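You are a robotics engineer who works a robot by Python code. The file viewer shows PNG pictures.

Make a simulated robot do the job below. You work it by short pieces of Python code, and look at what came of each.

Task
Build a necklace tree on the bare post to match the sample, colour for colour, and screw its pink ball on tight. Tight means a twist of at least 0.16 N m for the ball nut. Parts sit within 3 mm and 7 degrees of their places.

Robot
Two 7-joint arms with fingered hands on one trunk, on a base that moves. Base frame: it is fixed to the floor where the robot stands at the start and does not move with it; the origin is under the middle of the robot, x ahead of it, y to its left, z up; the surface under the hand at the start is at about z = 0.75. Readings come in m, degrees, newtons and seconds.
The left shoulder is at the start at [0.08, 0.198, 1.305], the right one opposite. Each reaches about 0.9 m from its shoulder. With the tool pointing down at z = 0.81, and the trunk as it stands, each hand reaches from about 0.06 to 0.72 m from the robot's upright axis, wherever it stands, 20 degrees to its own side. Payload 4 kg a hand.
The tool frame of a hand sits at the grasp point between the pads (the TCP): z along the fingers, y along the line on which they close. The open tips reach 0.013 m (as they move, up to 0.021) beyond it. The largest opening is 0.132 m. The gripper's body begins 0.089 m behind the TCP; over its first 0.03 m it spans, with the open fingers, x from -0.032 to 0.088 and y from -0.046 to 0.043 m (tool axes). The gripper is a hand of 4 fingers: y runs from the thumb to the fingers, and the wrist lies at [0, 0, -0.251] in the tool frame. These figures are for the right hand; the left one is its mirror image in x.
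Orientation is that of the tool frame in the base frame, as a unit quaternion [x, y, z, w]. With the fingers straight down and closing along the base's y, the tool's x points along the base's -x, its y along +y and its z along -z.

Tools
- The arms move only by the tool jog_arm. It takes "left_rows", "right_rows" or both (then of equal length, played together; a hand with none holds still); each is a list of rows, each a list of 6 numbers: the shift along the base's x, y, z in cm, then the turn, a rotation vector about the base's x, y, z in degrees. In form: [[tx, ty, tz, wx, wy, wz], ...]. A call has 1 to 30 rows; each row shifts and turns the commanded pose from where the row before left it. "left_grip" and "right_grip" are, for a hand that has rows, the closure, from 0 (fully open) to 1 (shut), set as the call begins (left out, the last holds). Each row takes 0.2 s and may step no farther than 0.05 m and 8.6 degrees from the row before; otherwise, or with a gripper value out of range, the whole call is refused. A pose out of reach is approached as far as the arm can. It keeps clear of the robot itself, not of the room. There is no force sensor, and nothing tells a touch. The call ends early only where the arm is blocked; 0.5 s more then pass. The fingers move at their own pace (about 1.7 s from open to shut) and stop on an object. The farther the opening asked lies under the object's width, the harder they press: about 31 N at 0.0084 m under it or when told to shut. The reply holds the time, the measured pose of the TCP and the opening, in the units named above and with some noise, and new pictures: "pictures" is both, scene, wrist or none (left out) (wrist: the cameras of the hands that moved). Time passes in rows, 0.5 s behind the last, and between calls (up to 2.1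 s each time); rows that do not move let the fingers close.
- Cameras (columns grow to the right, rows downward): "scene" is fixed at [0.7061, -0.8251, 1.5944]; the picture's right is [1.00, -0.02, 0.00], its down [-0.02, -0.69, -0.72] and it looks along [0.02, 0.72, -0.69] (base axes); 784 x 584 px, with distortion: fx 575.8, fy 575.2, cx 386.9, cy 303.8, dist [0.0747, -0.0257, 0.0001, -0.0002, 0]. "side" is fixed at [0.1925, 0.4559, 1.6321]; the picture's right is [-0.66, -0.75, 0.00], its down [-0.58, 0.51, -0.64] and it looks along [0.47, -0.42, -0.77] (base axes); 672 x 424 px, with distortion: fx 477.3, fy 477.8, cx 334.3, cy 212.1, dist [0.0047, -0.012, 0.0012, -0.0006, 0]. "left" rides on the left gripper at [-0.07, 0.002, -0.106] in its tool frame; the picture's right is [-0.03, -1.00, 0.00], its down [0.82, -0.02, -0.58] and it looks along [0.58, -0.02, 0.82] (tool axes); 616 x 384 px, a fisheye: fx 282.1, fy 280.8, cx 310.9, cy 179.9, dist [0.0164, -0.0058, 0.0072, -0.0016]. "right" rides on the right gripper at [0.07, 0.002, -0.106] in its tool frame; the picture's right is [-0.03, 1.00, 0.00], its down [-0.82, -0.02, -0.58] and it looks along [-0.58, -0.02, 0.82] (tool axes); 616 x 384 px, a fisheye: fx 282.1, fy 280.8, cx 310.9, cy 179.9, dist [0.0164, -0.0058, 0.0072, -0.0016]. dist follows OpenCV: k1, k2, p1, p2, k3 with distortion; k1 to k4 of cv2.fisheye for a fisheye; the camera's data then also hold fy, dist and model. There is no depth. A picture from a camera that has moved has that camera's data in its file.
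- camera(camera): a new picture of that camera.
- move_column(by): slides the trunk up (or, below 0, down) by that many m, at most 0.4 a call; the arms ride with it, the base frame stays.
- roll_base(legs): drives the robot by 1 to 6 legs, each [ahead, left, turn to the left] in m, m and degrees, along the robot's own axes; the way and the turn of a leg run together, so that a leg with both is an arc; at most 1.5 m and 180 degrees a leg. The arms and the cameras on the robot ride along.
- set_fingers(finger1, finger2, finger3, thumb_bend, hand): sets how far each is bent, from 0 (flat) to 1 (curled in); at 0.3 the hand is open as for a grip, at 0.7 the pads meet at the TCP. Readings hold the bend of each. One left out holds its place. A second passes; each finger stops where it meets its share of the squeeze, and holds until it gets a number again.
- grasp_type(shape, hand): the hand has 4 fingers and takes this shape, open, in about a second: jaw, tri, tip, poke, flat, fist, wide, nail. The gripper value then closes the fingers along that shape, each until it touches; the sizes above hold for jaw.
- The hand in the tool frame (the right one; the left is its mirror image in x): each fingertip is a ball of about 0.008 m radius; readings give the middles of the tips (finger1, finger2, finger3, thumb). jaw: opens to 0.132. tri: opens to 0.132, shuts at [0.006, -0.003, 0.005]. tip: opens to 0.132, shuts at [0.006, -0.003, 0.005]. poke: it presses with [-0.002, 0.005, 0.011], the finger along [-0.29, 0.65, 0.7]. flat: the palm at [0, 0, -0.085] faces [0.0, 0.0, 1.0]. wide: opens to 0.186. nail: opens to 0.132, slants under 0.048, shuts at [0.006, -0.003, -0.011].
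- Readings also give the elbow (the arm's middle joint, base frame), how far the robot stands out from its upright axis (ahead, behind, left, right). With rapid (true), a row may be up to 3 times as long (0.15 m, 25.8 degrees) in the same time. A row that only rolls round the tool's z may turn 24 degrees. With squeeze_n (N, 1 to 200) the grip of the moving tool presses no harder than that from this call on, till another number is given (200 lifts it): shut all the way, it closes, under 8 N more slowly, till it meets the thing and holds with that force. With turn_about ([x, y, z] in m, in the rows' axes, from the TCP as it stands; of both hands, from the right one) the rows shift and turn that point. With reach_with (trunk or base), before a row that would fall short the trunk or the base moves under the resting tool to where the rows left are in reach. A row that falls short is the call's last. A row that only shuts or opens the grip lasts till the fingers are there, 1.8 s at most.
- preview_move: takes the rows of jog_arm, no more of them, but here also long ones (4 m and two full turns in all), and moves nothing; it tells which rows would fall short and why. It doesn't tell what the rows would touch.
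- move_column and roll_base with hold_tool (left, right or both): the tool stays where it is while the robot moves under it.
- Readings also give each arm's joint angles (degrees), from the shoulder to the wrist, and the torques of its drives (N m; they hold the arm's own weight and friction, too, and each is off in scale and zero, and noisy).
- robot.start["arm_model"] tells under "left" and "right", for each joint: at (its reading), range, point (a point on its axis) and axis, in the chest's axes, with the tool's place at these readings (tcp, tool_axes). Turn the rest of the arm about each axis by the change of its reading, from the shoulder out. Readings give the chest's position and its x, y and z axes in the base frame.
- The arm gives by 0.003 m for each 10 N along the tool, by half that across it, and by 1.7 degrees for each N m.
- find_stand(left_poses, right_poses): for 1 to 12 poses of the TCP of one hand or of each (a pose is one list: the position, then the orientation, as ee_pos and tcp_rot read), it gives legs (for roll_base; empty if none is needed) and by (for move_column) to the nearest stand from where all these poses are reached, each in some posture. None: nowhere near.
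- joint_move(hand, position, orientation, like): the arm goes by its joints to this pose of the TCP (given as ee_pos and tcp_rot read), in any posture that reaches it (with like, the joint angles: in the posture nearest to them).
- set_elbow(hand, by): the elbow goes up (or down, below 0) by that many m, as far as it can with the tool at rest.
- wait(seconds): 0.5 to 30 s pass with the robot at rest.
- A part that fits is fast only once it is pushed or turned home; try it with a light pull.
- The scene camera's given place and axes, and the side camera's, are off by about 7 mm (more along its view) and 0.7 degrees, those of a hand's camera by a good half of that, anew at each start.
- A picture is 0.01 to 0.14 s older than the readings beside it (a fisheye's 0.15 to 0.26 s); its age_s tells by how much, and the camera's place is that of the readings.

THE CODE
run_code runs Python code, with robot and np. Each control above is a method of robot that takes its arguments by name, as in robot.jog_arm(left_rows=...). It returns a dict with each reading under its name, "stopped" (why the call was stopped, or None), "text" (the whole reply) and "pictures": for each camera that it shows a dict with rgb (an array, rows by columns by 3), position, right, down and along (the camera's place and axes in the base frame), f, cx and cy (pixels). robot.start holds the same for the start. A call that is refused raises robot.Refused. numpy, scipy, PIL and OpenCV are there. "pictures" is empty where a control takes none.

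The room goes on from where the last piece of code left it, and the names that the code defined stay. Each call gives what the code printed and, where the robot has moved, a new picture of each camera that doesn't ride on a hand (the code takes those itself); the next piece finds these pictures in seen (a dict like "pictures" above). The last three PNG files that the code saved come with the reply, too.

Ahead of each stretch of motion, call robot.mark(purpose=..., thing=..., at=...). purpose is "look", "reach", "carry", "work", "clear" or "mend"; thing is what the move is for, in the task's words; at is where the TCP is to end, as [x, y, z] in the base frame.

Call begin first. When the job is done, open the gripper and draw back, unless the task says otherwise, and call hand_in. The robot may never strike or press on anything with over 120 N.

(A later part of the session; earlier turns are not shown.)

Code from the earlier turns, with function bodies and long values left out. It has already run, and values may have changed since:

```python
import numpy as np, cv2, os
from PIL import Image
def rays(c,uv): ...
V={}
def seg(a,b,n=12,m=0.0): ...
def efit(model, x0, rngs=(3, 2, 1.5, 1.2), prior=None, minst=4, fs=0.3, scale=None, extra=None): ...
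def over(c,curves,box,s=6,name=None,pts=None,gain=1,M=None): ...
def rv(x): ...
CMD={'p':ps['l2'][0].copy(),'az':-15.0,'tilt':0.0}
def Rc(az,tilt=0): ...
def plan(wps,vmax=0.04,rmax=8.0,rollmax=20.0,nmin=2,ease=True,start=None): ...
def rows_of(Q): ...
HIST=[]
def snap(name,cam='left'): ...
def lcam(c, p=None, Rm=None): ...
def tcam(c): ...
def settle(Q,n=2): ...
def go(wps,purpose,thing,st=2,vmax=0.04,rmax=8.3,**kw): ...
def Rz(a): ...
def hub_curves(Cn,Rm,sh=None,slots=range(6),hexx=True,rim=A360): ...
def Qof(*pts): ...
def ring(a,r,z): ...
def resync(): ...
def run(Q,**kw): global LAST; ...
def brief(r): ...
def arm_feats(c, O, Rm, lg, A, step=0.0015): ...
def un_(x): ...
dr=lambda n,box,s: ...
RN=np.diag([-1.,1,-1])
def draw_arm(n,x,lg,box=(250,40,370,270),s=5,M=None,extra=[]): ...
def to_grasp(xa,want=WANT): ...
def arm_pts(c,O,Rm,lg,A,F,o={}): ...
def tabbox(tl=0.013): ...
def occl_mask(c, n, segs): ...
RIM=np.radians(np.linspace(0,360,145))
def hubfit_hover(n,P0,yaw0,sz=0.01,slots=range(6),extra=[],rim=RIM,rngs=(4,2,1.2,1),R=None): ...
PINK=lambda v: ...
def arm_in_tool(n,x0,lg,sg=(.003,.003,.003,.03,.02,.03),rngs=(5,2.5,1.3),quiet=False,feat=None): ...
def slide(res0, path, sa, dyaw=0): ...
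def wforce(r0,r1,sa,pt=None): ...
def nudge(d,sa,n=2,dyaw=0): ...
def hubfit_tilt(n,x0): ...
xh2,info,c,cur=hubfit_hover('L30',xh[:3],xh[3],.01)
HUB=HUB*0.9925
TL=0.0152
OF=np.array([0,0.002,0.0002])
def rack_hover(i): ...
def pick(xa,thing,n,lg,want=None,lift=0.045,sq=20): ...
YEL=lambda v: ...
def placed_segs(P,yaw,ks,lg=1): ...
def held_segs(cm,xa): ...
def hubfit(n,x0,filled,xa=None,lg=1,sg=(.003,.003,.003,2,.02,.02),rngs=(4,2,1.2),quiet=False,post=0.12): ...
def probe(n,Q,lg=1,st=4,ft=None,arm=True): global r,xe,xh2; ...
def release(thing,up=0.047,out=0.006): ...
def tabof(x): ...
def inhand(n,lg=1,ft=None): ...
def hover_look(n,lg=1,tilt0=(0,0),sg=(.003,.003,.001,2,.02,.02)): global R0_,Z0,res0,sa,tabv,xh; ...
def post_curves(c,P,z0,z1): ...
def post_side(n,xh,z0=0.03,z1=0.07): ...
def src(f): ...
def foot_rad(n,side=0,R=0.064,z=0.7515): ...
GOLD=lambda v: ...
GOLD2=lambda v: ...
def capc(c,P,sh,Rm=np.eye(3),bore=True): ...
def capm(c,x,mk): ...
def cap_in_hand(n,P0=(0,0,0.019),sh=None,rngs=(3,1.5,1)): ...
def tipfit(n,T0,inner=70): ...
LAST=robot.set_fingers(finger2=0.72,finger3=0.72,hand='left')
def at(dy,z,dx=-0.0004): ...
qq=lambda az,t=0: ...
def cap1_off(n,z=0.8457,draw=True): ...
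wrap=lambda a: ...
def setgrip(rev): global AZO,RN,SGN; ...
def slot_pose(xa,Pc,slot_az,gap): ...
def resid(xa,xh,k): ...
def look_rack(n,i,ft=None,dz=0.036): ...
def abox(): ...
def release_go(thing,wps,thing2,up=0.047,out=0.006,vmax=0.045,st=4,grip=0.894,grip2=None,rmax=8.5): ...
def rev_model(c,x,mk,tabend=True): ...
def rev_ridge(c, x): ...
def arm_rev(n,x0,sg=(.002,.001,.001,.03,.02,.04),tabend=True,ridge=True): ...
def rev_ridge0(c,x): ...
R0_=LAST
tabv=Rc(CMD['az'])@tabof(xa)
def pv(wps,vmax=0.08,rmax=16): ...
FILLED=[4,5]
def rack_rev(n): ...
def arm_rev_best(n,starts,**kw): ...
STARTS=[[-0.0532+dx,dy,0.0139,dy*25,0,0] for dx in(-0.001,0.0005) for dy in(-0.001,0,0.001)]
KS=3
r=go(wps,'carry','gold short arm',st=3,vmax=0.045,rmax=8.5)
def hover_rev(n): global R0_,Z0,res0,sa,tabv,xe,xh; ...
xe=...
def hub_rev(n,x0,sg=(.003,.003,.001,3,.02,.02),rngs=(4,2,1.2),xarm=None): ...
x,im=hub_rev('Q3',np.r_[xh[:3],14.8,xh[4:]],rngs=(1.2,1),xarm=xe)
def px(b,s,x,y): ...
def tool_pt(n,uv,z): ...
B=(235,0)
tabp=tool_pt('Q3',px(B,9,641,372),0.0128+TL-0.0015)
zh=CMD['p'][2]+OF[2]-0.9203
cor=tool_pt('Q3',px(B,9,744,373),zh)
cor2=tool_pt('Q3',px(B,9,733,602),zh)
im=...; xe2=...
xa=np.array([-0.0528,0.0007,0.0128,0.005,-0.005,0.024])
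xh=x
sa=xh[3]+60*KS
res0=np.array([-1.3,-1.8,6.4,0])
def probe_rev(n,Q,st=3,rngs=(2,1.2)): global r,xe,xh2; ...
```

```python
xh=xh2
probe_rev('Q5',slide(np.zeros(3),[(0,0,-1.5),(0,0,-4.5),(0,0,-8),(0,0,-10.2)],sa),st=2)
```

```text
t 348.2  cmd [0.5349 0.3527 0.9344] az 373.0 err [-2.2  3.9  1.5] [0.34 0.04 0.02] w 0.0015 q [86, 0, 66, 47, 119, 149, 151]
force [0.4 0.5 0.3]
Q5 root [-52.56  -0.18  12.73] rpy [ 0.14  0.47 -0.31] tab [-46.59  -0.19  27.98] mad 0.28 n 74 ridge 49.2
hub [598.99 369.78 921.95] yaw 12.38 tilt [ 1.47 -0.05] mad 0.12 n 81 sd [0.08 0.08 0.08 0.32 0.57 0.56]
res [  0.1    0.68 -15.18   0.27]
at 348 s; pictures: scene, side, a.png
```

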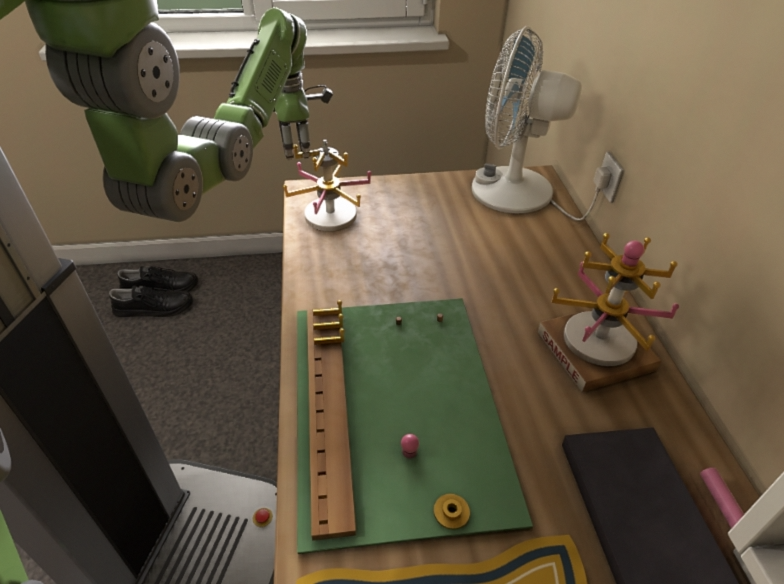

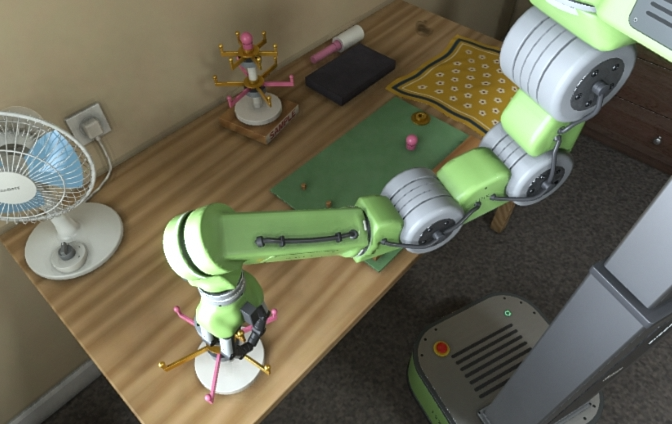

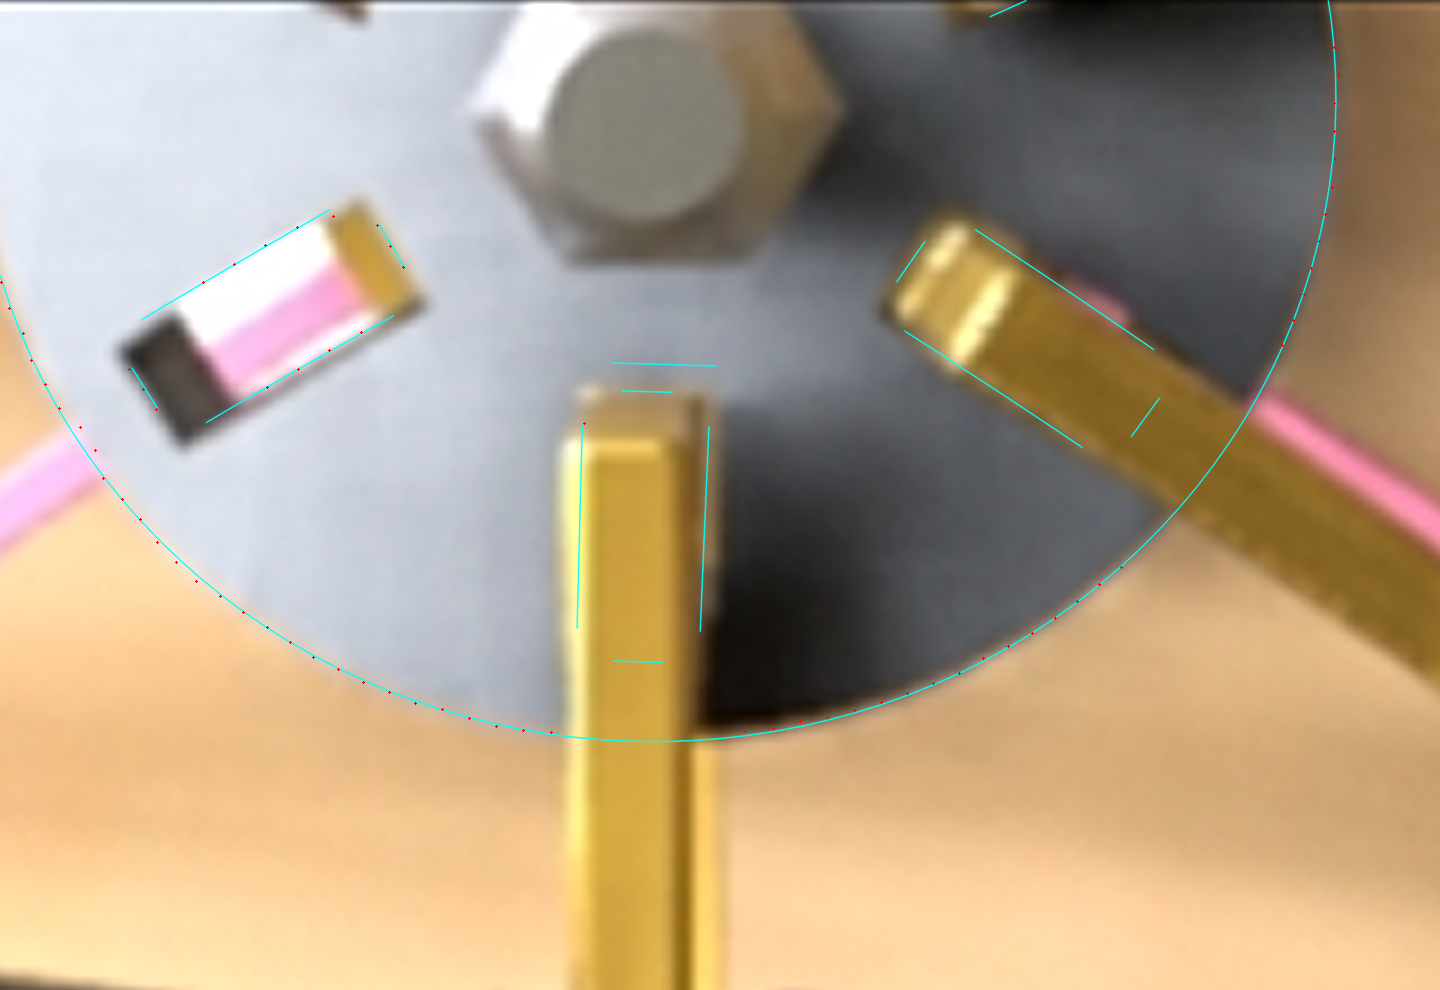

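```python
PC=np.array([0.5990,0.3703,0.9215]); HY=13.0
h=rack_hover(2)
r=release_go('gold short arm',[(*ring(225,0.12,0.982),345),(0.655,0.16,0.945,280),(0.715,0.01,0.875,215),(0.675,-0.06,0.845,188),(h[0]+0.005,h[1]+0.003,h[2]+0.008,184.8),(*h,184.8)],'gold short arm',out=0.002)
FILLED=[3,4,5]
over(V['rel'],[],(200,0,420,220),4,name='b.png')
snap('R1'); xa,im=arm_rev_best('R1',[[-0.0525+dx,dy,0.052,0,0,0] for dx in(-0.001,0.0007) for dy in(-0.001,0,0.001)],sg=(.002,.002,.0015,.01,.005,.015),tabend=False); Image.fromarray(im).save('a.png')
```

```text
left hand would fall short: row 13 (row 13: the arm would meet the robot's body; short by 0.052 m and 14.0 degrees; another posture of the arm reaches the last pose; with reach_with the robot looks for a place from which the rows are in reach)
left fingertips at the last pose, as now bent (base frame): [[0.622, -0.086, 0.823], [0.658, -0.081, 0.823], [0.657, -0.072, 0.823], [0.62, -0.073, 0.823]]
Traceback (most recent call last):
  File "code151", line 4, in <module>
    r=release_go('gold short arm',[(*ring(225,0.12,0.982),345),(0.655,0.16,0.945,280),(0.715,0.01,0.875,215),(0.675,-0.06,0.845,188),(h[0]+0.005,h[1]+0.003,h[2]+0.008,184.8),(*h,184.8)],'gold short arm',out=0.002)
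  File "code129", line 23, in release_go
    if 'every row is in reach' not in t: print(t); raise RuntimeError('not in reach')
                                                   ^^^^^^^^^^^^^^^^^^^^^^^^^^^^^^^^^^
RuntimeError: not in reach
at 348 s; pictures: scene, side
```

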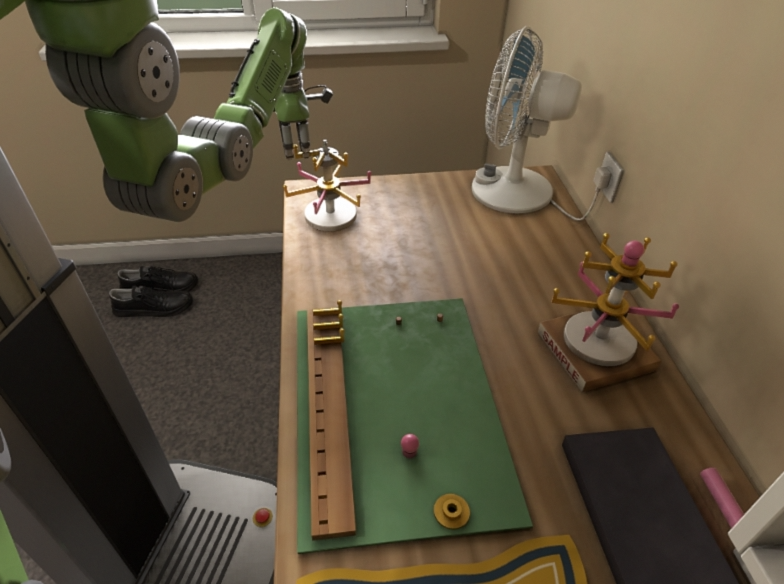

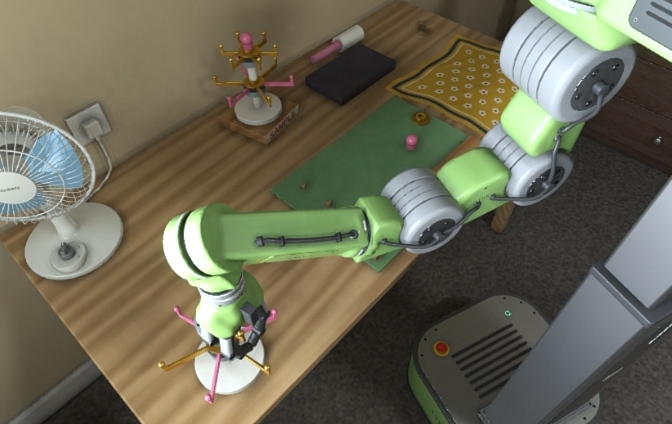

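```python
g=CMD['p'].copy(); e=g+[0,0,0.047]
def pv2(wps,start=None,vmax=0.045,rmax=8.5):
    Q=plan(wps,vmax=vmax,rmax=rmax,rollmax=rmax,start=dict(CMD,p=e)); Qp=np.vstack([Qof(tuple(e)),Q[1:]])
    if len(Qp)>31: Qp=np.vstack([Qp[:2],Qp[2:-1:2],Qp[-1:]])
    t=robot.preview_move(left_rows=rows_of(Qp))['text'].split('left fingertips')[0].strip()
    import re; m=re.search(r'row (\d+)',t); return t[:150],(Qp[int(m.group(1))].round(3) if m else None),len(Q)-1
for i in (2,1,0):
    h=rack_hover(i); end=[(h[0]+0.005,h[1]+0.003,h[2]+0.008,184.8),(*h,184.8),(h[0],h[1],0.788,184.8)]
    for nm,wp in dict(a=[(*ring(225,0.12,0.982),345),(0.66,0.17,0.93,280),(0.72,h[1]+0.08,0.85,215),(0.68,h[1]+0.02,0.836,188)],
                      b=[(*ring(225,0.12,0.982),345),(0.60,0.2,0.90,290),(0.64,h[1]+0.12,0.84,225)],
                      c=[(*ring(225,0.12,0.982),345),(0.70,0.17,0.93,270),(0.76,h[1]+0.05,0.85,205),(0.70,h[1]+0.005,0.834,186)]).items():
        print(i,nm,pv2(wp+end))
```

```text
2 a ("left hand would fall short: row 24 (row 24: the arm would meet the robot's body; short by 0.026 m and 7.0 degrees; another posture of the arm reaches ", array([  0.681,  -0.059,   0.836, 188.274,   0.   ]), 26)
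2 b ("left hand would fall short: row 18 (row 18: the arm would meet the robot's body; short by 0.012 m and 4.0 degrees; another posture of the arm reaches ", array([  0.635,   0.082,   0.848, 240.767,   0.   ]), 26)
2 c ("left hand would fall short: row 25 (row 25: the arm would meet the robot's body; short by 0.022 m and 2.0 degrees; another posture of the arm reaches ", array([  0.685,  -0.076,   0.834, 185.46 ,   0.   ]), 27)
1 a ("left hand would fall short: row 24 (row 24: the arm would meet the robot's body; short by 0.022 m and 6.0 degrees; another posture of the arm reaches ", array([  0.679,  -0.022,   0.836, 187.798,   0.   ]), 26)
1 b ("left hand would fall short: row 20 (row 20: the arm would meet the robot's body; short by 0.015 m and 7.0 degrees; another posture of the arm reaches ", array([  0.64 ,   0.077,   0.84 , 224.207,   0.   ]), 26)
1 c ("left hand would fall short: row 25 (row 25: the arm would meet the robot's body; short by 0.019 m and 2.0 degrees; another posture of the arm reaches ", array([  0.682,  -0.037,   0.834, 185.401,   0.   ]), 27)
0 a ("left hand would fall short: row 24 (row 24: the arm would meet the robot's body; short by 0.017 m and 4.0 degrees; another posture of the arm reaches ", array([  0.676,   0.016,   0.836, 187.427,   0.   ]), 26)
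0 b ("left hand would fall short: row 22 (row 22: the arm would meet the robot's body; short by 0.012 m and 5.0 degrees; another posture of the arm reaches ", array([  0.64 ,   0.081,   0.838, 207.612,   0.   ]), 26)
0 c ("left hand would fall short: row 25 (row 25: the arm would meet the robot's body; short by 0.017 m and 1.0 degrees; another posture of the arm reaches ", array([  0.678,   0.003,   0.834, 185.35 ,   0.   ]), 27)
at 348 s; pictures: scene, side
```

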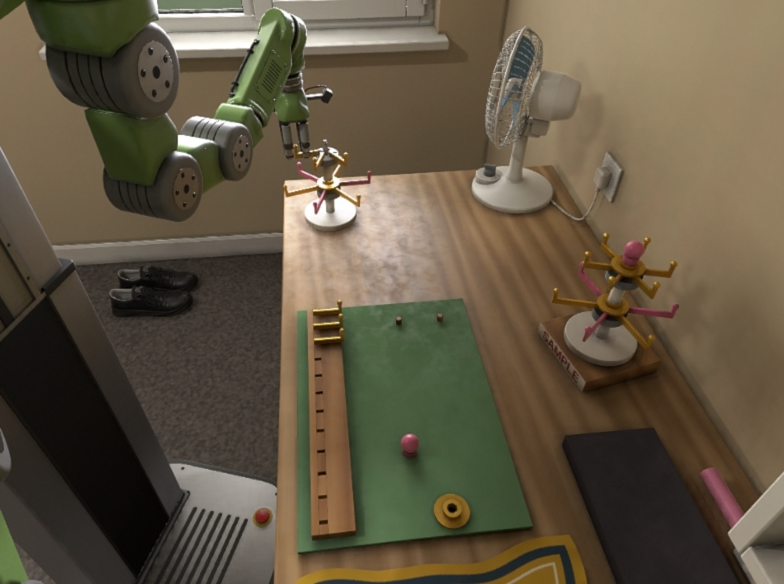

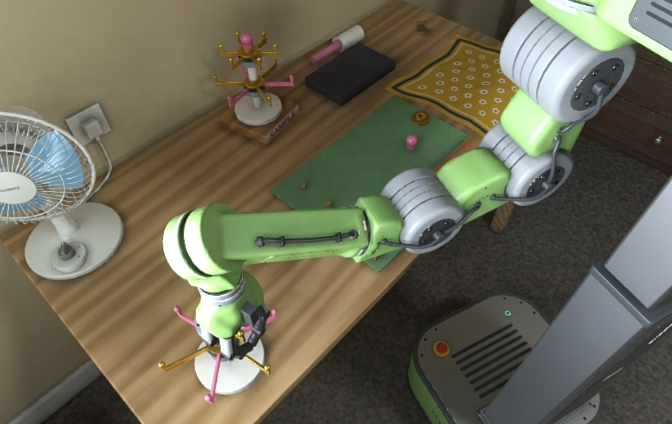

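```python
h=rack_hover(2)
for az in (184.8,4.8+360,4.8):
    t,Q=pv([(g[0],g[1],0.985),(0.68,0.18,0.93,(373+az)/2),(0.70,h[1]+0.04,0.85,az),(*h,az),(h[0],h[1],0.788,az)],0.08,30); print(az,len(Q),t[:160])
for az in (184.8,95,4.8):
  for vm in (0.15,0.045):
    t,Q=pv([(g[0],g[1],0.985),(0.68,0.18,0.93,(373+az)/2),(0.70,h[1]+0.04,0.85,az),(*h,az),(h[0],h[1],0.788,az)],vm,20); print(az,vm,len(Q),t[:160])
for hh,rd in HIST[-75:]:
    if hh['p'][1]<0: print(hh['p'].round(3),round(hh['az']),np.round(rd['left_joint angles']).astype(int).tolist(),rd['left_elbow'])
print(LAST['left_elbow']); am=robot.start['arm_model']['left']; print(am)
```

```text
184.8 10 every row is in reach
364.8 9 left hand would fall short: row 5, 6, 7, 8 (row 5: joint 6, 7 at its end (1 is at the shoulder); short by 0.02 m and 0.0 degrees; another posture of the arm rea
4.8 16 left hand would fall short: row 14 (row 14: the arm would meet the robot's body; short by 0.057 m and 5.0 degrees; another posture of the arm reaches the last p
184.8 0.15 12 every row is in reach
184.8 0.045 16 left hand would fall short: row 14 (row 14: the arm would meet the robot's body; short by 0.043 m and 0.0 degrees; another posture of the arm reaches the last p
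95 0.15 17 every row is in reach
95 0.045 20 left hand would fall short: row 18 (row 18: the arm would meet the robot's body; short by 0.043 m and 0.0 degrees; another posture of the arm reaches the last p
4.8 0.15 21 every row is in reach
4.8 0.045 24 left hand would fall short: row 21 (row 21: the arm would meet the robot's body; short by 0.01 m and 0.0 degrees; another posture of the arm reaches the last po
[ 0.648 -0.159  0.834] 5 [-1, -46, 66, 86, 130, 134, -119] [0.3506, -0.0703, 1.0401]
[ 0.665 -0.355  0.826] 5 [-29, -15, 52, 69, 129, 135, -92] [0.4445, -0.1421, 1.0324]
[ 0.665 -0.354  0.789] 5 [-29, -14, 46, 69, 135, 127, -87] [0.4406, -0.1395, 1.016]
[ 0.665 -0.354  0.789] 5 [-29, -14, 46, 69, 135, 127, -87] [0.4406, -0.1395, 1.016]
[ 0.665 -0.354  0.834] 5 [-29, -16, 54, 69, 128, 137, -93] [0.4439, -0.14, 1.0294]
[ 0.703 -0.27   0.86 ] 17 [-15, -33, 83, 52, 134, 128, -89] [0.4333, -0.1157, 1.0858]
[ 0.661 -0.316  0.826] 5 [-25, -33, 78, 54, 138, 122, -87] [0.4234, -0.1181, 1.0713]
[ 0.662 -0.316  0.79 ] 5 [-25, -31, 72, 53, 141, 116, -84] [0.4239, -0.1163, 1.0576]
[ 0.662 -0.316  0.79 ] 5 [-25, -31, 72, 53, 141, 116, -84] [0.4239, -0.1163, 1.0576]
[ 0.662 -0.316  0.835] 5 [-25, -34, 79, 54, 136, 124, -89] [0.4231, -0.1176, 1.0753]
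[ 0.733 -0.186  0.804] 196 [-1, -20, 49, 74, 134, 130, 75] [0.4359, -0.1002, 1.0208]
[ 0.734 -0.185  0.774] 196 [0, -18, 44, 73, 138, 123, 79] [0.4387, -0.0964, 1.0176]
[ 0.734 -0.185  0.774] 196 [0, -18, 44, 73, 138, 123, 79] [0.436, -0.0974, 1.0123]
[ 0.734 -0.185  0.809] 196 [0, -20, 50, 75, 133, 131, 74] [0.4377, -0.0982, 1.0209]
[ 0.751 -0.18   0.797] 196 [1, -16, 47, 72, 135, 128, 75] [0.4502, -0.1001, 1.019]
[ 0.734 -0.184  0.756] 196 [0, -16, 41, 73, 140, 120, 81] [0.4323, -0.096, 1.0077]
[ 0.734 -0.184  0.755] 196 [0, -16, 40, 73, 140, 119, 81] [0.4323, -0.096, 1.0077]
[ 0.734 -0.184  0.79 ] 196 [0, -19, 46, 75, 135, 127, 76] [0.439, -0.0965, 1.0167]
[ 0.819 -0.015  0.842] 196 [24, -4, 52, 58, 131, 133, 48] [0.5172, -0.0619, 1.0529]
[ 0.82  -0.015  0.804] 196 [25, -2, 45, 58, 136, 125, 53] [0.5138, -0.0589, 1.0389]
[ 0.82  -0.015  0.844] 196 [25, -4, 51, 58, 131, 133, 48] [0.5151, -0.063, 1.0511]
[ 0.882 -0.38   0.812] 196 [-15, 43, 11, 35, 146, 107, 102] [0.6177, -0.2215, 1.1101]
[ 0.883 -0.381  0.774] 196 [-15, 50, 1, 28, 152, 95, 108] [0.6282, -0.226, 1.1209]
[ 0.883 -0.381  0.774] 196 [-15, 49, 2, 29, 151, 96, 108] [0.6258, -0.2248, 1.1143]
[ 0.875 -0.369  0.819] 196 [-15, 37, 16, 40, 143, 113, 99] [0.6054, -0.214, 1.0961]
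[ 0.672 -0.434  0.826] 185 [-35, 2, 39, 64, 131, 134, 96] [0.4734, -0.1948, 1.0322]
[ 0.671 -0.434  0.788] 185 [-35, 4, 33, 64, 136, 125, 102] [0.4758, -0.193, 1.02]
[ 0.671 -0.434  0.788] 185 [-35, 4, 33, 64, 136, 125, 102] [0.4758, -0.193, 1.02]
[ 0.671 -0.434  0.833] 185 [-35, 2, 40, 65, 129, 136, 95] [0.4765, -0.1937, 1.0315]
[ 0.668 -0.395  0.826] 185 [-32, -6, 43, 70, 129, 136, 91] [0.4585, -0.1641, 1.0239]
[ 0.669 -0.395  0.788] 185 [-32, -3, 36, 69, 135, 127, 97] [0.4581, -0.1656, 1.0159]
[ 0.669 -0.395  0.788] 185 [-32, -3, 36, 69, 135, 127, 97] [0.4581, -0.1656, 1.0159]
[ 0.669 -0.395  0.833] 185 [-32, -6, 43, 70, 128, 138, 90] [0.4637, -0.1669, 1.0272]
[ 0.658 -0.277  0.826] 185 [-20, -24, 47, 87, 125, 141, 75] [0.4091, -0.1014, 1.0129]
[ 0.658 -0.277  0.788] 185 [-20, -21, 39, 87, 132, 132, 81] [0.4023, -0.0984, 0.9992]
[ 0.658 -0.277  0.788] 185 [-20, -21, 39, 87, 132, 132, 81] [0.4023, -0.0984, 0.9992]
[ 0.658 -0.277  0.833] 185 [-20, -24, 48, 87, 124, 144, 73] [0.4099, -0.101, 1.0106]
[0.4331, 0.0741, 1.0978]
{'at': [-3.13, -61.68, 95.07, 84.82, 105.86, 163.84, -161.02], 'range': [[-107.0, 107.0], [-66.0, 124.0], [-26.0, 95.0], [2.0, 147.0], [-164.0, 164.0], [-164.0, 164.0], [-172.0, 172.0]], 'point': [[0.0773, 0.1994, 0.1001], [0.0775, 0.1993, 0.0], [-0.07, 0.2073, -0.08], [0.0526, 0.2004, -0.2001], [0.1555, 0.1948, -0.1854], [0.3378, 0.1849, -0.087], [0.3382, 0.1848, -0.157]], 'axis': [[-0.0019, 0.0014, 1.0], [-0.0546, -0.9985, 0.0012], [-0.0546, -0.9985, 0.0012], [-0.0546, -0.9985, 0.0012], [-0.8789, 0.0475, -0.4747], [-0.8214, 0.2826, 0.4954], [-0.0052, 0.0018, 1.0]], 'slides': [False, False, False, False, False, False, False], 'tcp': [0.3391, 0.1845, -0.3383], 'tool_axes': [[-1.0, 0.0, -0.0052], [0.0, 1.0, -0.0018], [0.0052, -0.0018, -1.0]]}
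at 348 s; pictures: scene, side
```

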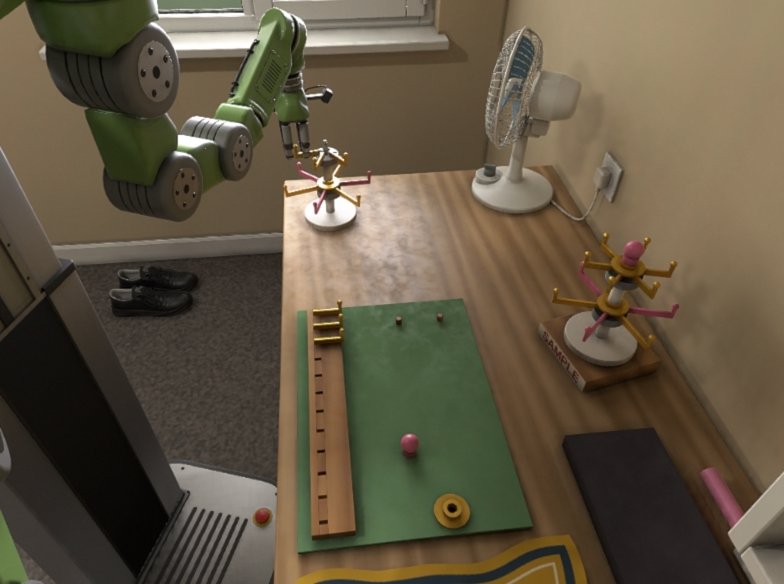

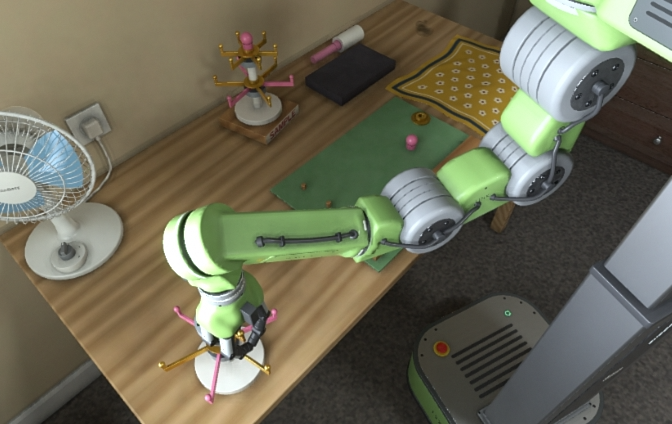

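```python
def pv3(wps,dz,vmax=0.05,rmax=12):
    W=[(w[0],w[1],w[2]-dz,*w[3:]) for w in wps]; Q=plan(W,vmax=vmax,rmax=rmax,rollmax=rmax)
    if len(Q)>31: Q=Q[np.unique(np.round(np.linspace(0,len(Q)-1,31)).astype(int))]
    t=robot.preview_move(left_rows=rows_of(Q))['text'].split('left fingertips')[0].strip()
    import re; m=re.search(r'row (\d+)',t); return t[:110],((Q[int(m.group(1))]+[0,0,dz,0,0]).round(3) if m else None),len(Q)-1
for dz in (0.05,0.07,0.10):
  for i in (2,1,0):
    h=rack_hover(i)
    print(dz,i,pv3([(*ring(225,0.12,0.985),345),(0.645,0.15,0.93,275),(0.675,h[1]+0.06,0.86,205),(h[0]+0.005,h[1]+0.004,h[2]+0.010,184.8),(*h,184.8),(h[0],h[1],0.788,184.8)],dz))
  print(dz,'slot1',pv3([(*ring(140,0.09,0.99),313),(*ring(73,0.09,0.98),253),(*ring(73,0.066,0.957),253),(*ring(73,0.066,0.933),253)],dz))
  print(dz,'cap2',pv3([(0.62,0.2,0.98,300),(0.76,-0.1,0.9,230),(0.817,-0.419,0.80,196),(0.817,-0.419,0.753,196)],dz))
```

```text
0.05 2 ("left hand would fall short: row 12 (row 12: the arm would meet the robot's body; short by 0.013 m and 5.0 degr", array([  0.665,   0.074,   0.899, 242.012,   0.   ]), 19)
0.05 1 ('every row is in reach', None, 19)
0.05 0 ("left hand would fall short: row 17 (row 17: the arm would meet the robot's body; short by 0.044 m and 9.0 degr", array([  0.638,   0.002,   0.836, 184.8  ,   0.   ]), 19)
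0.05 slot1 ('every row is in reach', None, 14)
0.05 cap2 ('every row is in reach', None, 24)
0.07 2 ('every row is in reach', None, 19)
0.07 1 ("left hand would fall short: row 17 (row 17: the arm would meet the robot's body; short by 0.009 m and 2.0 degr", array([  0.641,  -0.037,   0.836, 184.801,   0.   ]), 19)
0.07 0 ("left hand would fall short: row 17 (row 17: the arm would meet the robot's body; short by 0.043 m and 9.0 degr", array([  0.638,   0.002,   0.836, 184.8  ,   0.   ]), 19)
0.07 slot1 ('every row is in reach', None, 14)
0.07 cap2 ('left hand would fall short: row 24 (row 24: the arm is stretched; short by 0.016 m and 0.0 degrees; the last p', array([  0.817,  -0.419,   0.753, 196.   ,   0.   ]), 24)
0.1 2 ('every row is in reach', None, 19)
0.1 1 ('every row is in reach', None, 19)
0.1 0 ('every row is in reach', None, 19)
0.1 slot1 ('every row is in reach', None, 14)
0.1 cap2 ('left hand would fall short: row 23, 24 (row 23: the arm is stretched; short by 0.033 m and 0.0 degrees; the la', array([  0.817,  -0.419,   0.769, 196.   ,   0.   ]), 24)
at 348 s; pictures: scene, side
```

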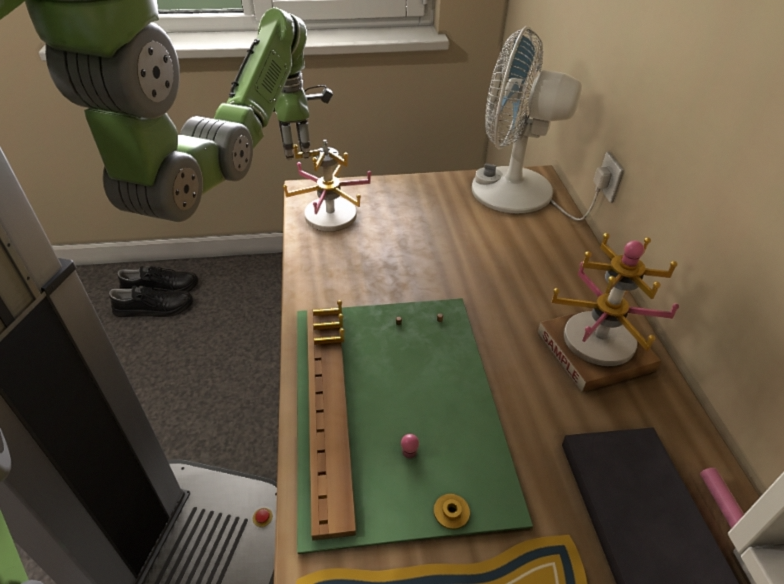

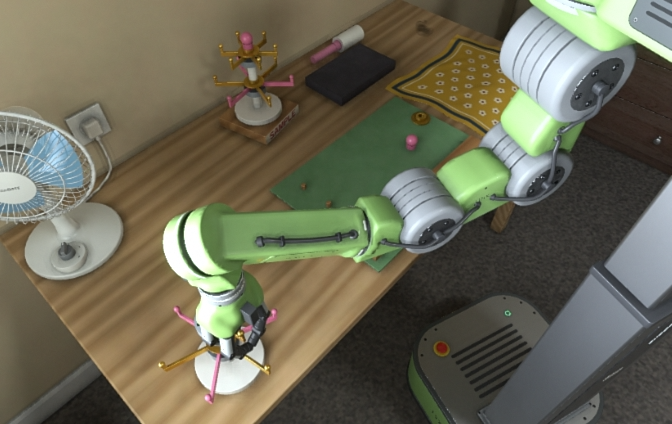

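```python
g=CMD['p'].copy(); ch0=np.array(LAST['chest position'])
robot.mark(purpose='clear',thing='gold short arm',at=(g+[0,0,0.10]).round(4).tolist())
r=run(Qof(g+[0,0,.0003],g+[0,0,.0004]),left_grip=0.885)
r=robot.move_column(by=0.10); LAST=r; CMD['p']=CMD['p']+[0,0,0.10]; print(r['text'][:420]); print(np.array(r['chest position'])-ch0,(np.array(r['left_ee_pos'])-CMD['p'])*1e3)
FILLED=[3,4,5]
p=snap('rel'); over(p,[],(200,0,420,220),4,name='b.png');
```

```text
t 349.6  cmd [0.5349 0.3527 0.9348] az 373.0 err [0.4 2.8 0.2] [0.34 0.04 0.02] w 0.0169 q [86, 0, 66, 47, 119, 149, 151]
time_s: 351.4
left_ee_pos: [0.5341, 0.3538, 1.0356]
left_tcp_rot: [-0.114, 0.993, 0.002, 0.0]
left_gripper_width: 0.017
left_shape: jaw
left_bend: [0.66, 0.66, 0.66, 0.65]
left_fingertips: [[-0.0177, 0.0149, 0.0054], [0.0178, 0.0145, 0.005], [0.0182, -0.0149, 0.0045], [-0.0179, -0.0158, 0.0049]]
left_joint angles: [86.2, 0.1, 65.3, 47.8, 119.4, 148.5, 151.3]
left_joint torques: [-0.84, 13.62, 11.64, 6.77, 0.02, 0.16,
[-0.0001  0.0013  0.1036] [-0.8368  1.0581  0.775 ]
at 351 s; pictures: scene, side, b.png
```

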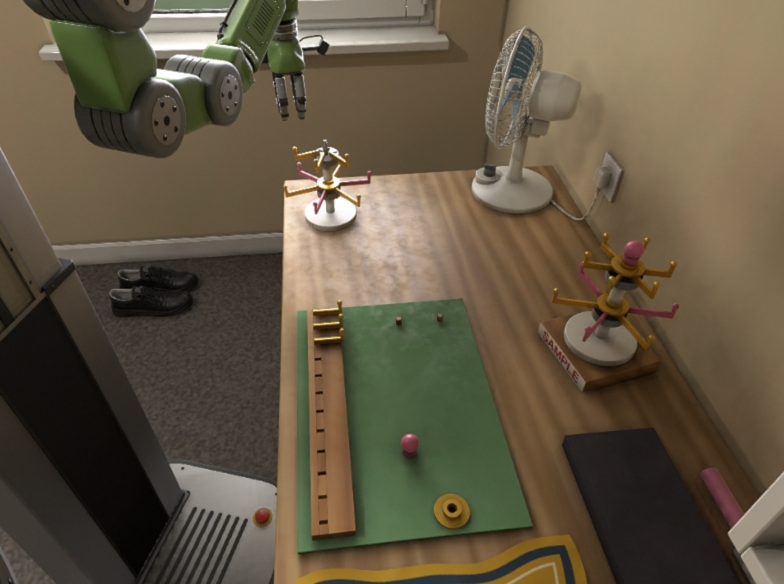

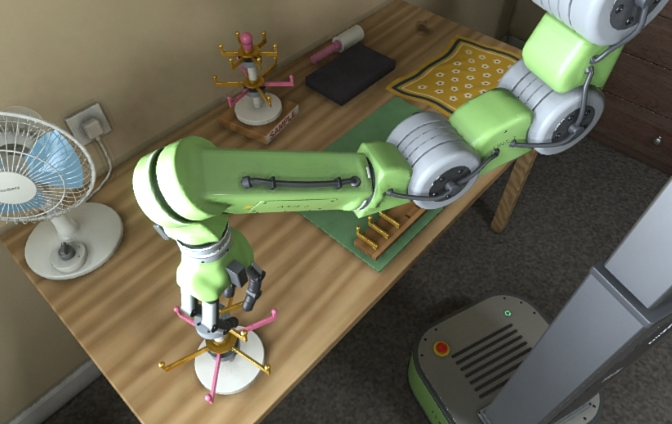

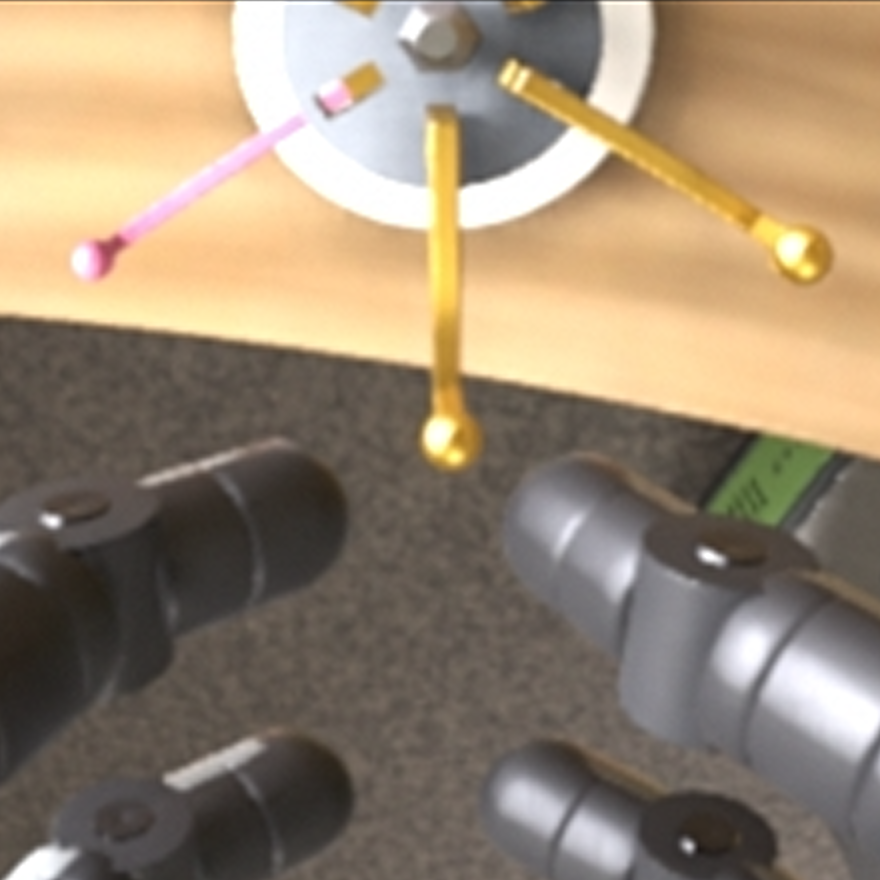

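```python
h=rack_hover(2)
r=go([(0.565,0.26,1.0,335),(0.65,0.13,0.925,270),(0.675,h[1]+0.06,0.86,205),(h[0]+0.005,h[1]+0.004,h[2]+0.010,184.8),(*h,184.8)],'reach','gold short arm',st=3,vmax=0.045,rmax=8.5,left_grip=0.894)
RSTARTS=[[-0.0525+dx,dy,0.052,0,0,0] for dx in(-0.0015,0,0.0015) for dy in(-0.0015,0,0.0015)]
snap('R1'); xa,im=arm_rev_best('R1',RSTARTS,sg=(.002,.002,.0015,.01,.005,.015),tabend=False); Image.fromarray(im).save('a.png')
```

```text
28 rows t 356.4 stopped in row 23 (left hand): the arm was blocked (arm near the robot's body); the commanded pose is now the measured one cmd [ 0.64   -0.0803  0.8259] az 184.8 err [32.9 58.4 34. ] [ 0.34  0.13 19.21] w 0.013 q [27, -42, 65, 69, 143, 113, 65]
Traceback (most recent call last):
  File "code156", line 3, in <module>
    r=go([(0.565,0.26,1.0,335),(0.65,0.13,0.925,270),(0.675,h[1]+0.06,0.86,205),(h[0]+0.005,h[1]+0.004,h[2]+0.010,184.8),(*h,184.8)],'reach','gold short arm',st=3,vmax=0.045,rmax=8.5,left_grip=0.894)
  File "code32", line 11, in go
    print(len(rows),'rows',end=' '); return run(Q,**kw)
                                            ~~~^^^^^^^^
  File "code46", line 8, in run
    if r['stopped']: raise RuntimeError(r['stopped'])
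                     ^^^^^^^^^^^^^^^^^^^^^^^^^^^^^^^^
RuntimeError: stopped in row 23 (left hand): the arm was blocked (arm near the robot's body); the commanded pose is now the measured one
at 356 s; pictures: scene, side
```

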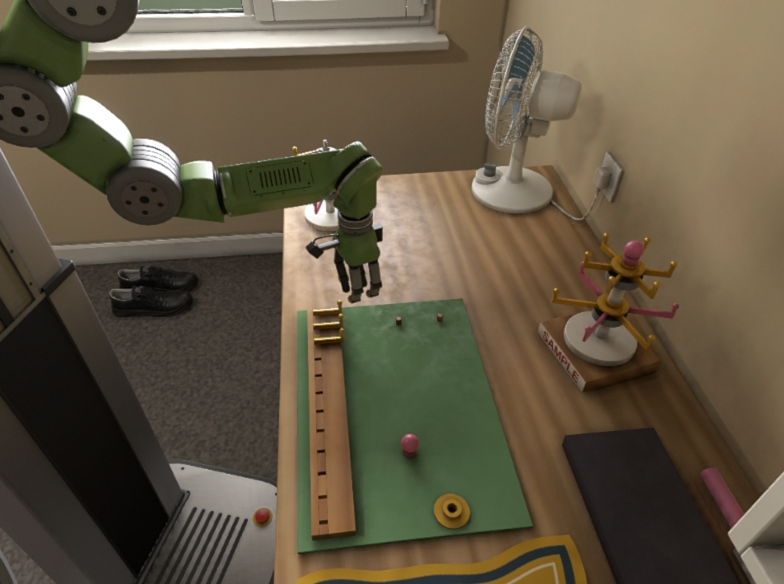

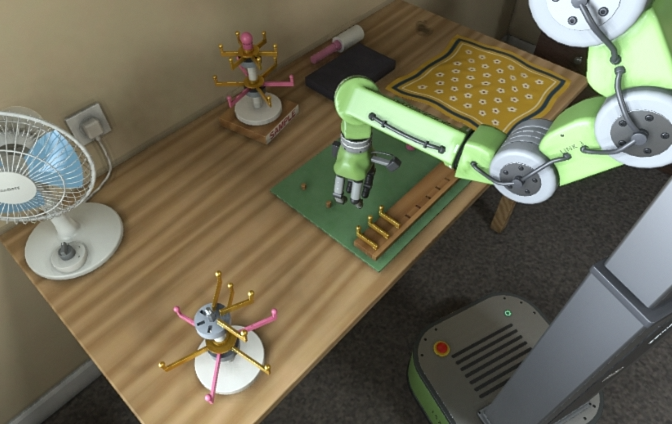

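```python
print(LAST['left_elbow'],LAST['left_ee_pos'])
robot.mark(purpose='mend',thing='gold short arm',at=rack_hover(2).round(4).tolist())
r=robot.set_elbow(hand='left',by=-0.06); LAST=r; print(r['text'][:700]); print(r['left_elbow'])
CMD['az']=204; p,az,e=resync()
```

```text
[0.3731, -0.0861, 1.136] [0.6729, -0.0219, 0.8599]
time_s: 357.6
left_ee_pos: [0.6727, -0.0221, 0.8602]
left_tcp_rot: [0.978, 0.208, 0.0, -0.003]
left_gripper_width: 0.013
left_shape: jaw
left_bend: [0.66, 0.66, 0.66, 0.66]
left_fingertips: [[-0.0177, 0.0149, 0.0054], [0.0178, 0.0145, 0.005], [0.0182, -0.0149, 0.0045], [-0.0183, -0.015, 0.0061]]
left_joint angles: [27.2, -22.2, 27.7, 96.9, 134.0, 128.2, 55.7]
left_joint torques: [-0.75, 5.89, 8.06, 6.91, -0.02, 0.14, -0.02]
left_elbow: [0.373, -0.0848, 1.0816]
right_ee_pos: [0.632, -0.9759, 1.0639]
right_tcp_rot: [0.131, 0.991, 0.001, -0.002]
right_gripper_width: 0.1317
right_shape: jaw
right_bend: [0.3, 0.3, 0.3, 0.3]
right_fingertips: [[0.0178, 0.0739, 0.0053], [-0.018, 0.0742, 0.0048], [-
[0.373, -0.0848, 1.0816]
resync [ 0.6727 -0.0218  0.8607] 203.9560429701076 [0.2771 0.1023 0.    ]
at 358 s; pictures: scene, side
```

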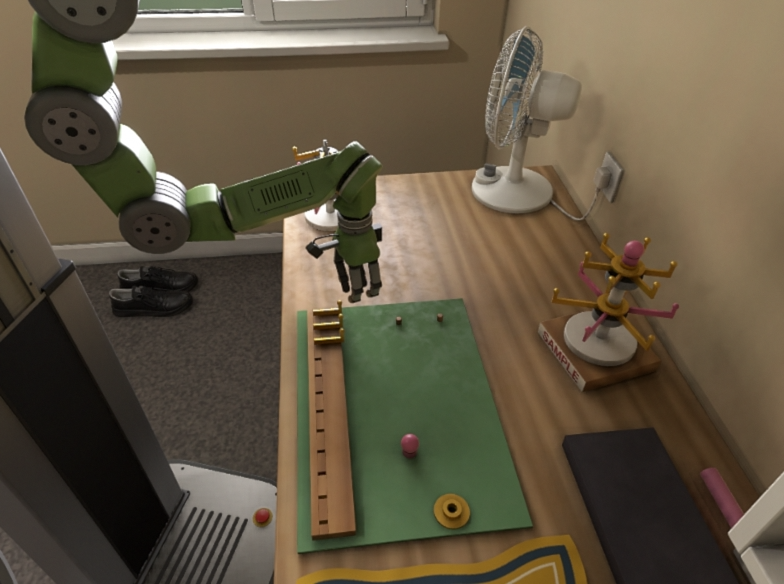

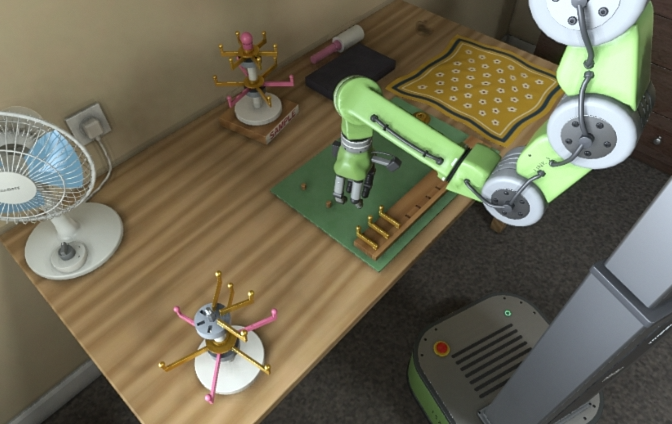

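```python
CMD.update(p=np.array([0.6728,-0.0220,0.8603])-OF,az=203.96)
h=rack_hover(2)
Q=settle(plan([(h[0]+0.005,h[1]+0.006,h[2]+0.010,184.8),(*h,184.8)],vmax=0.03,rmax=8,rollmax=8),4); rows=rows_of(Q)
for k in (0,1): rows[k][3]-=0.22
print(robot.preview_move(left_rows=rows)['text'][:60])
robot.mark(purpose='reach',thing='gold short arm',at=h.round(4).tolist())
r=robot.jog_arm(left_rows=rows); LAST=r; CMD.update(p=Q[-1,:3].copy(),az=float(Q[-1,3])); brief(r); print(r['stopped'])
RSTARTS=[[-0.0525+dx,dy,0.052,0,0,0] for dx in(-0.0015,0,0.0015) for dy in(-0.0015,0,0.0015)]
snap('R1'); xa,im=arm_rev_best('R1',RSTARTS,sg=(.002,.002,.0015,.01,.005,.015),tabend=False); Image.fromarray(im).save('a.png')
```

```text
every row is in reach
left fingertips at the last pose, as n
t 359.7  cmd [ 0.64   -0.0803  0.8259] az 184.8 err [0.5 2.1 1. ] [-0.36  0.44 -0.1 ] w 0.013 q [17, -27, 24, 99, 140, 119, 53]
None
R1 root [-52.51  -0.5   52.25] rpy [-0.03 -0.09  0.15] tab [-46.39  -0.51  67.44] mad 0.12 n 105 ridge 37.31
at 360 s; pictures: scene, side, a.png
```

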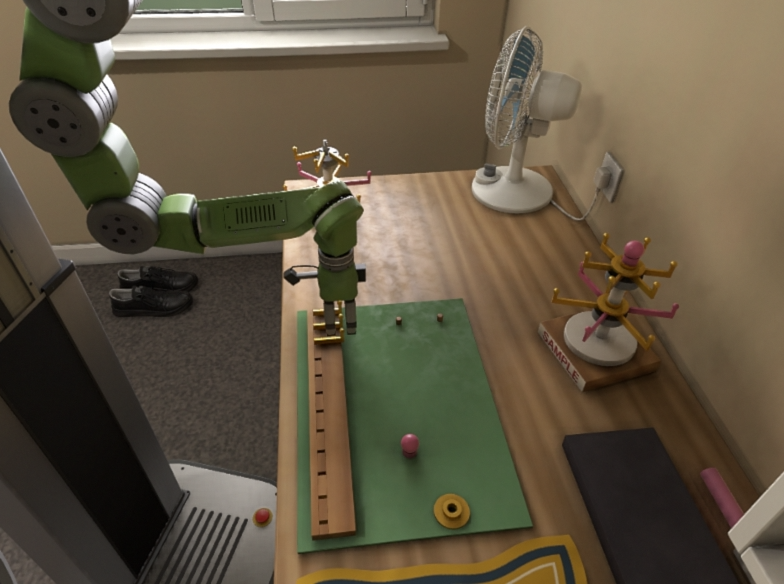

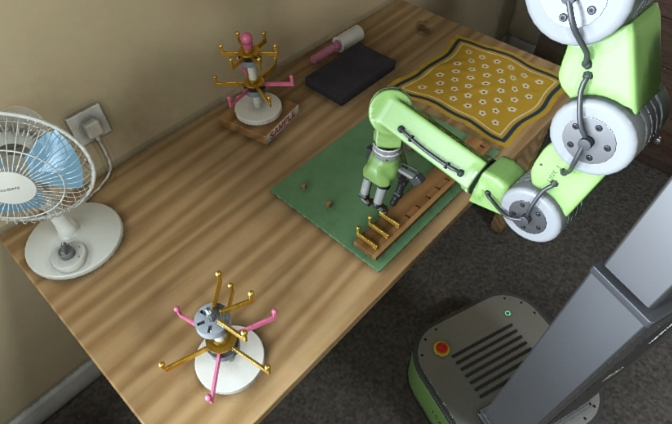

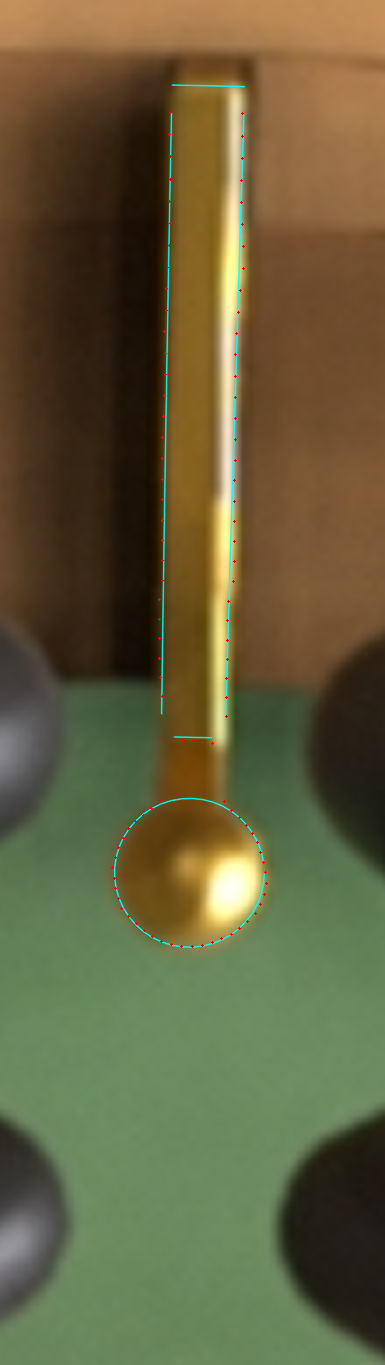

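```python
xa=np.array([-0.0527,-0.0003,0.0513,0,0,0])
p=pick(xa,'gold short arm','R2',0,want=np.array([-0.053,0.0001,0.0136]),sq=30)
xa,im=arm_rev_best('R2',STARTS); Image.fromarray(im).save('a.png')
KS=2
w=slot_pose(xa,PC,HY+60*KS,0.005); w=(*w[:3],w[3]+360); print(w)
wps=[(0.66,-0.03,0.862,195),(0.635,0.13,0.935,240),(0.555,0.30,0.997,290),(*ring(150,0.078,0.992),w[3]-3),(*ring(133,0.069,0.971),w[3]),w]
Q=plan(wps,vmax=0.045,rmax=8.5,rollmax=8.5); print(len(Q),robot.preview_move(left_rows=rows_of(Q))['text'][:200])
```

```text
8 rows t 361.4  cmd [ 0.6402 -0.0799  0.7882] az 184.8 err [0.7 2.1 1. ] [-0.36  0.44 -0.1 ] w 0.013 q [17, -24, 19, 95, 145, 110, 57]
t 362.7  cmd [ 0.6402 -0.0799  0.7882] az 184.8 err [0.7 2.1 1. ] [-0.36  0.44 -0.1 ] w 0.0001 q [17, -24, 19, 95, 145, 110, 57]
8 rows t 364.4  cmd [ 0.6402 -0.0799  0.8332] az 184.8 err [-0.4  3.3  1.3] [-0.36  0.33 -0.1 ] w 0.0001 q [17, -28, 25, 100, 139, 120, 51]
[[-0.0179, 0.0081, 0.0048], [0.0185, 0.0039, 0.0037], [0.0182, -0.005, 0.0038], [-0.0182, -0.0047, 0.0044]]
R2 root [-53.04  -0.16  13.37] rpy [ 2.17 -0.45 -1.64] tab [-46.82  -0.56  28.52] mad 0.12 n 83 ridge 47.11
(np.float64(0.5534797877339401), np.float64(0.4159775760655125), np.float64(0.9548163332036917), np.float64(314.63689759783426))
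20 every row is in reach
left fingertips at the last pose, as now bent (base frame): [[0.572, 0.411, 0.951], [0.544, 0.434, 0.952], [0.538, 0.428, 0.951], [0.563, 0.402, 0.951]]
at 364 s; pictures: scene, side, a.png
```

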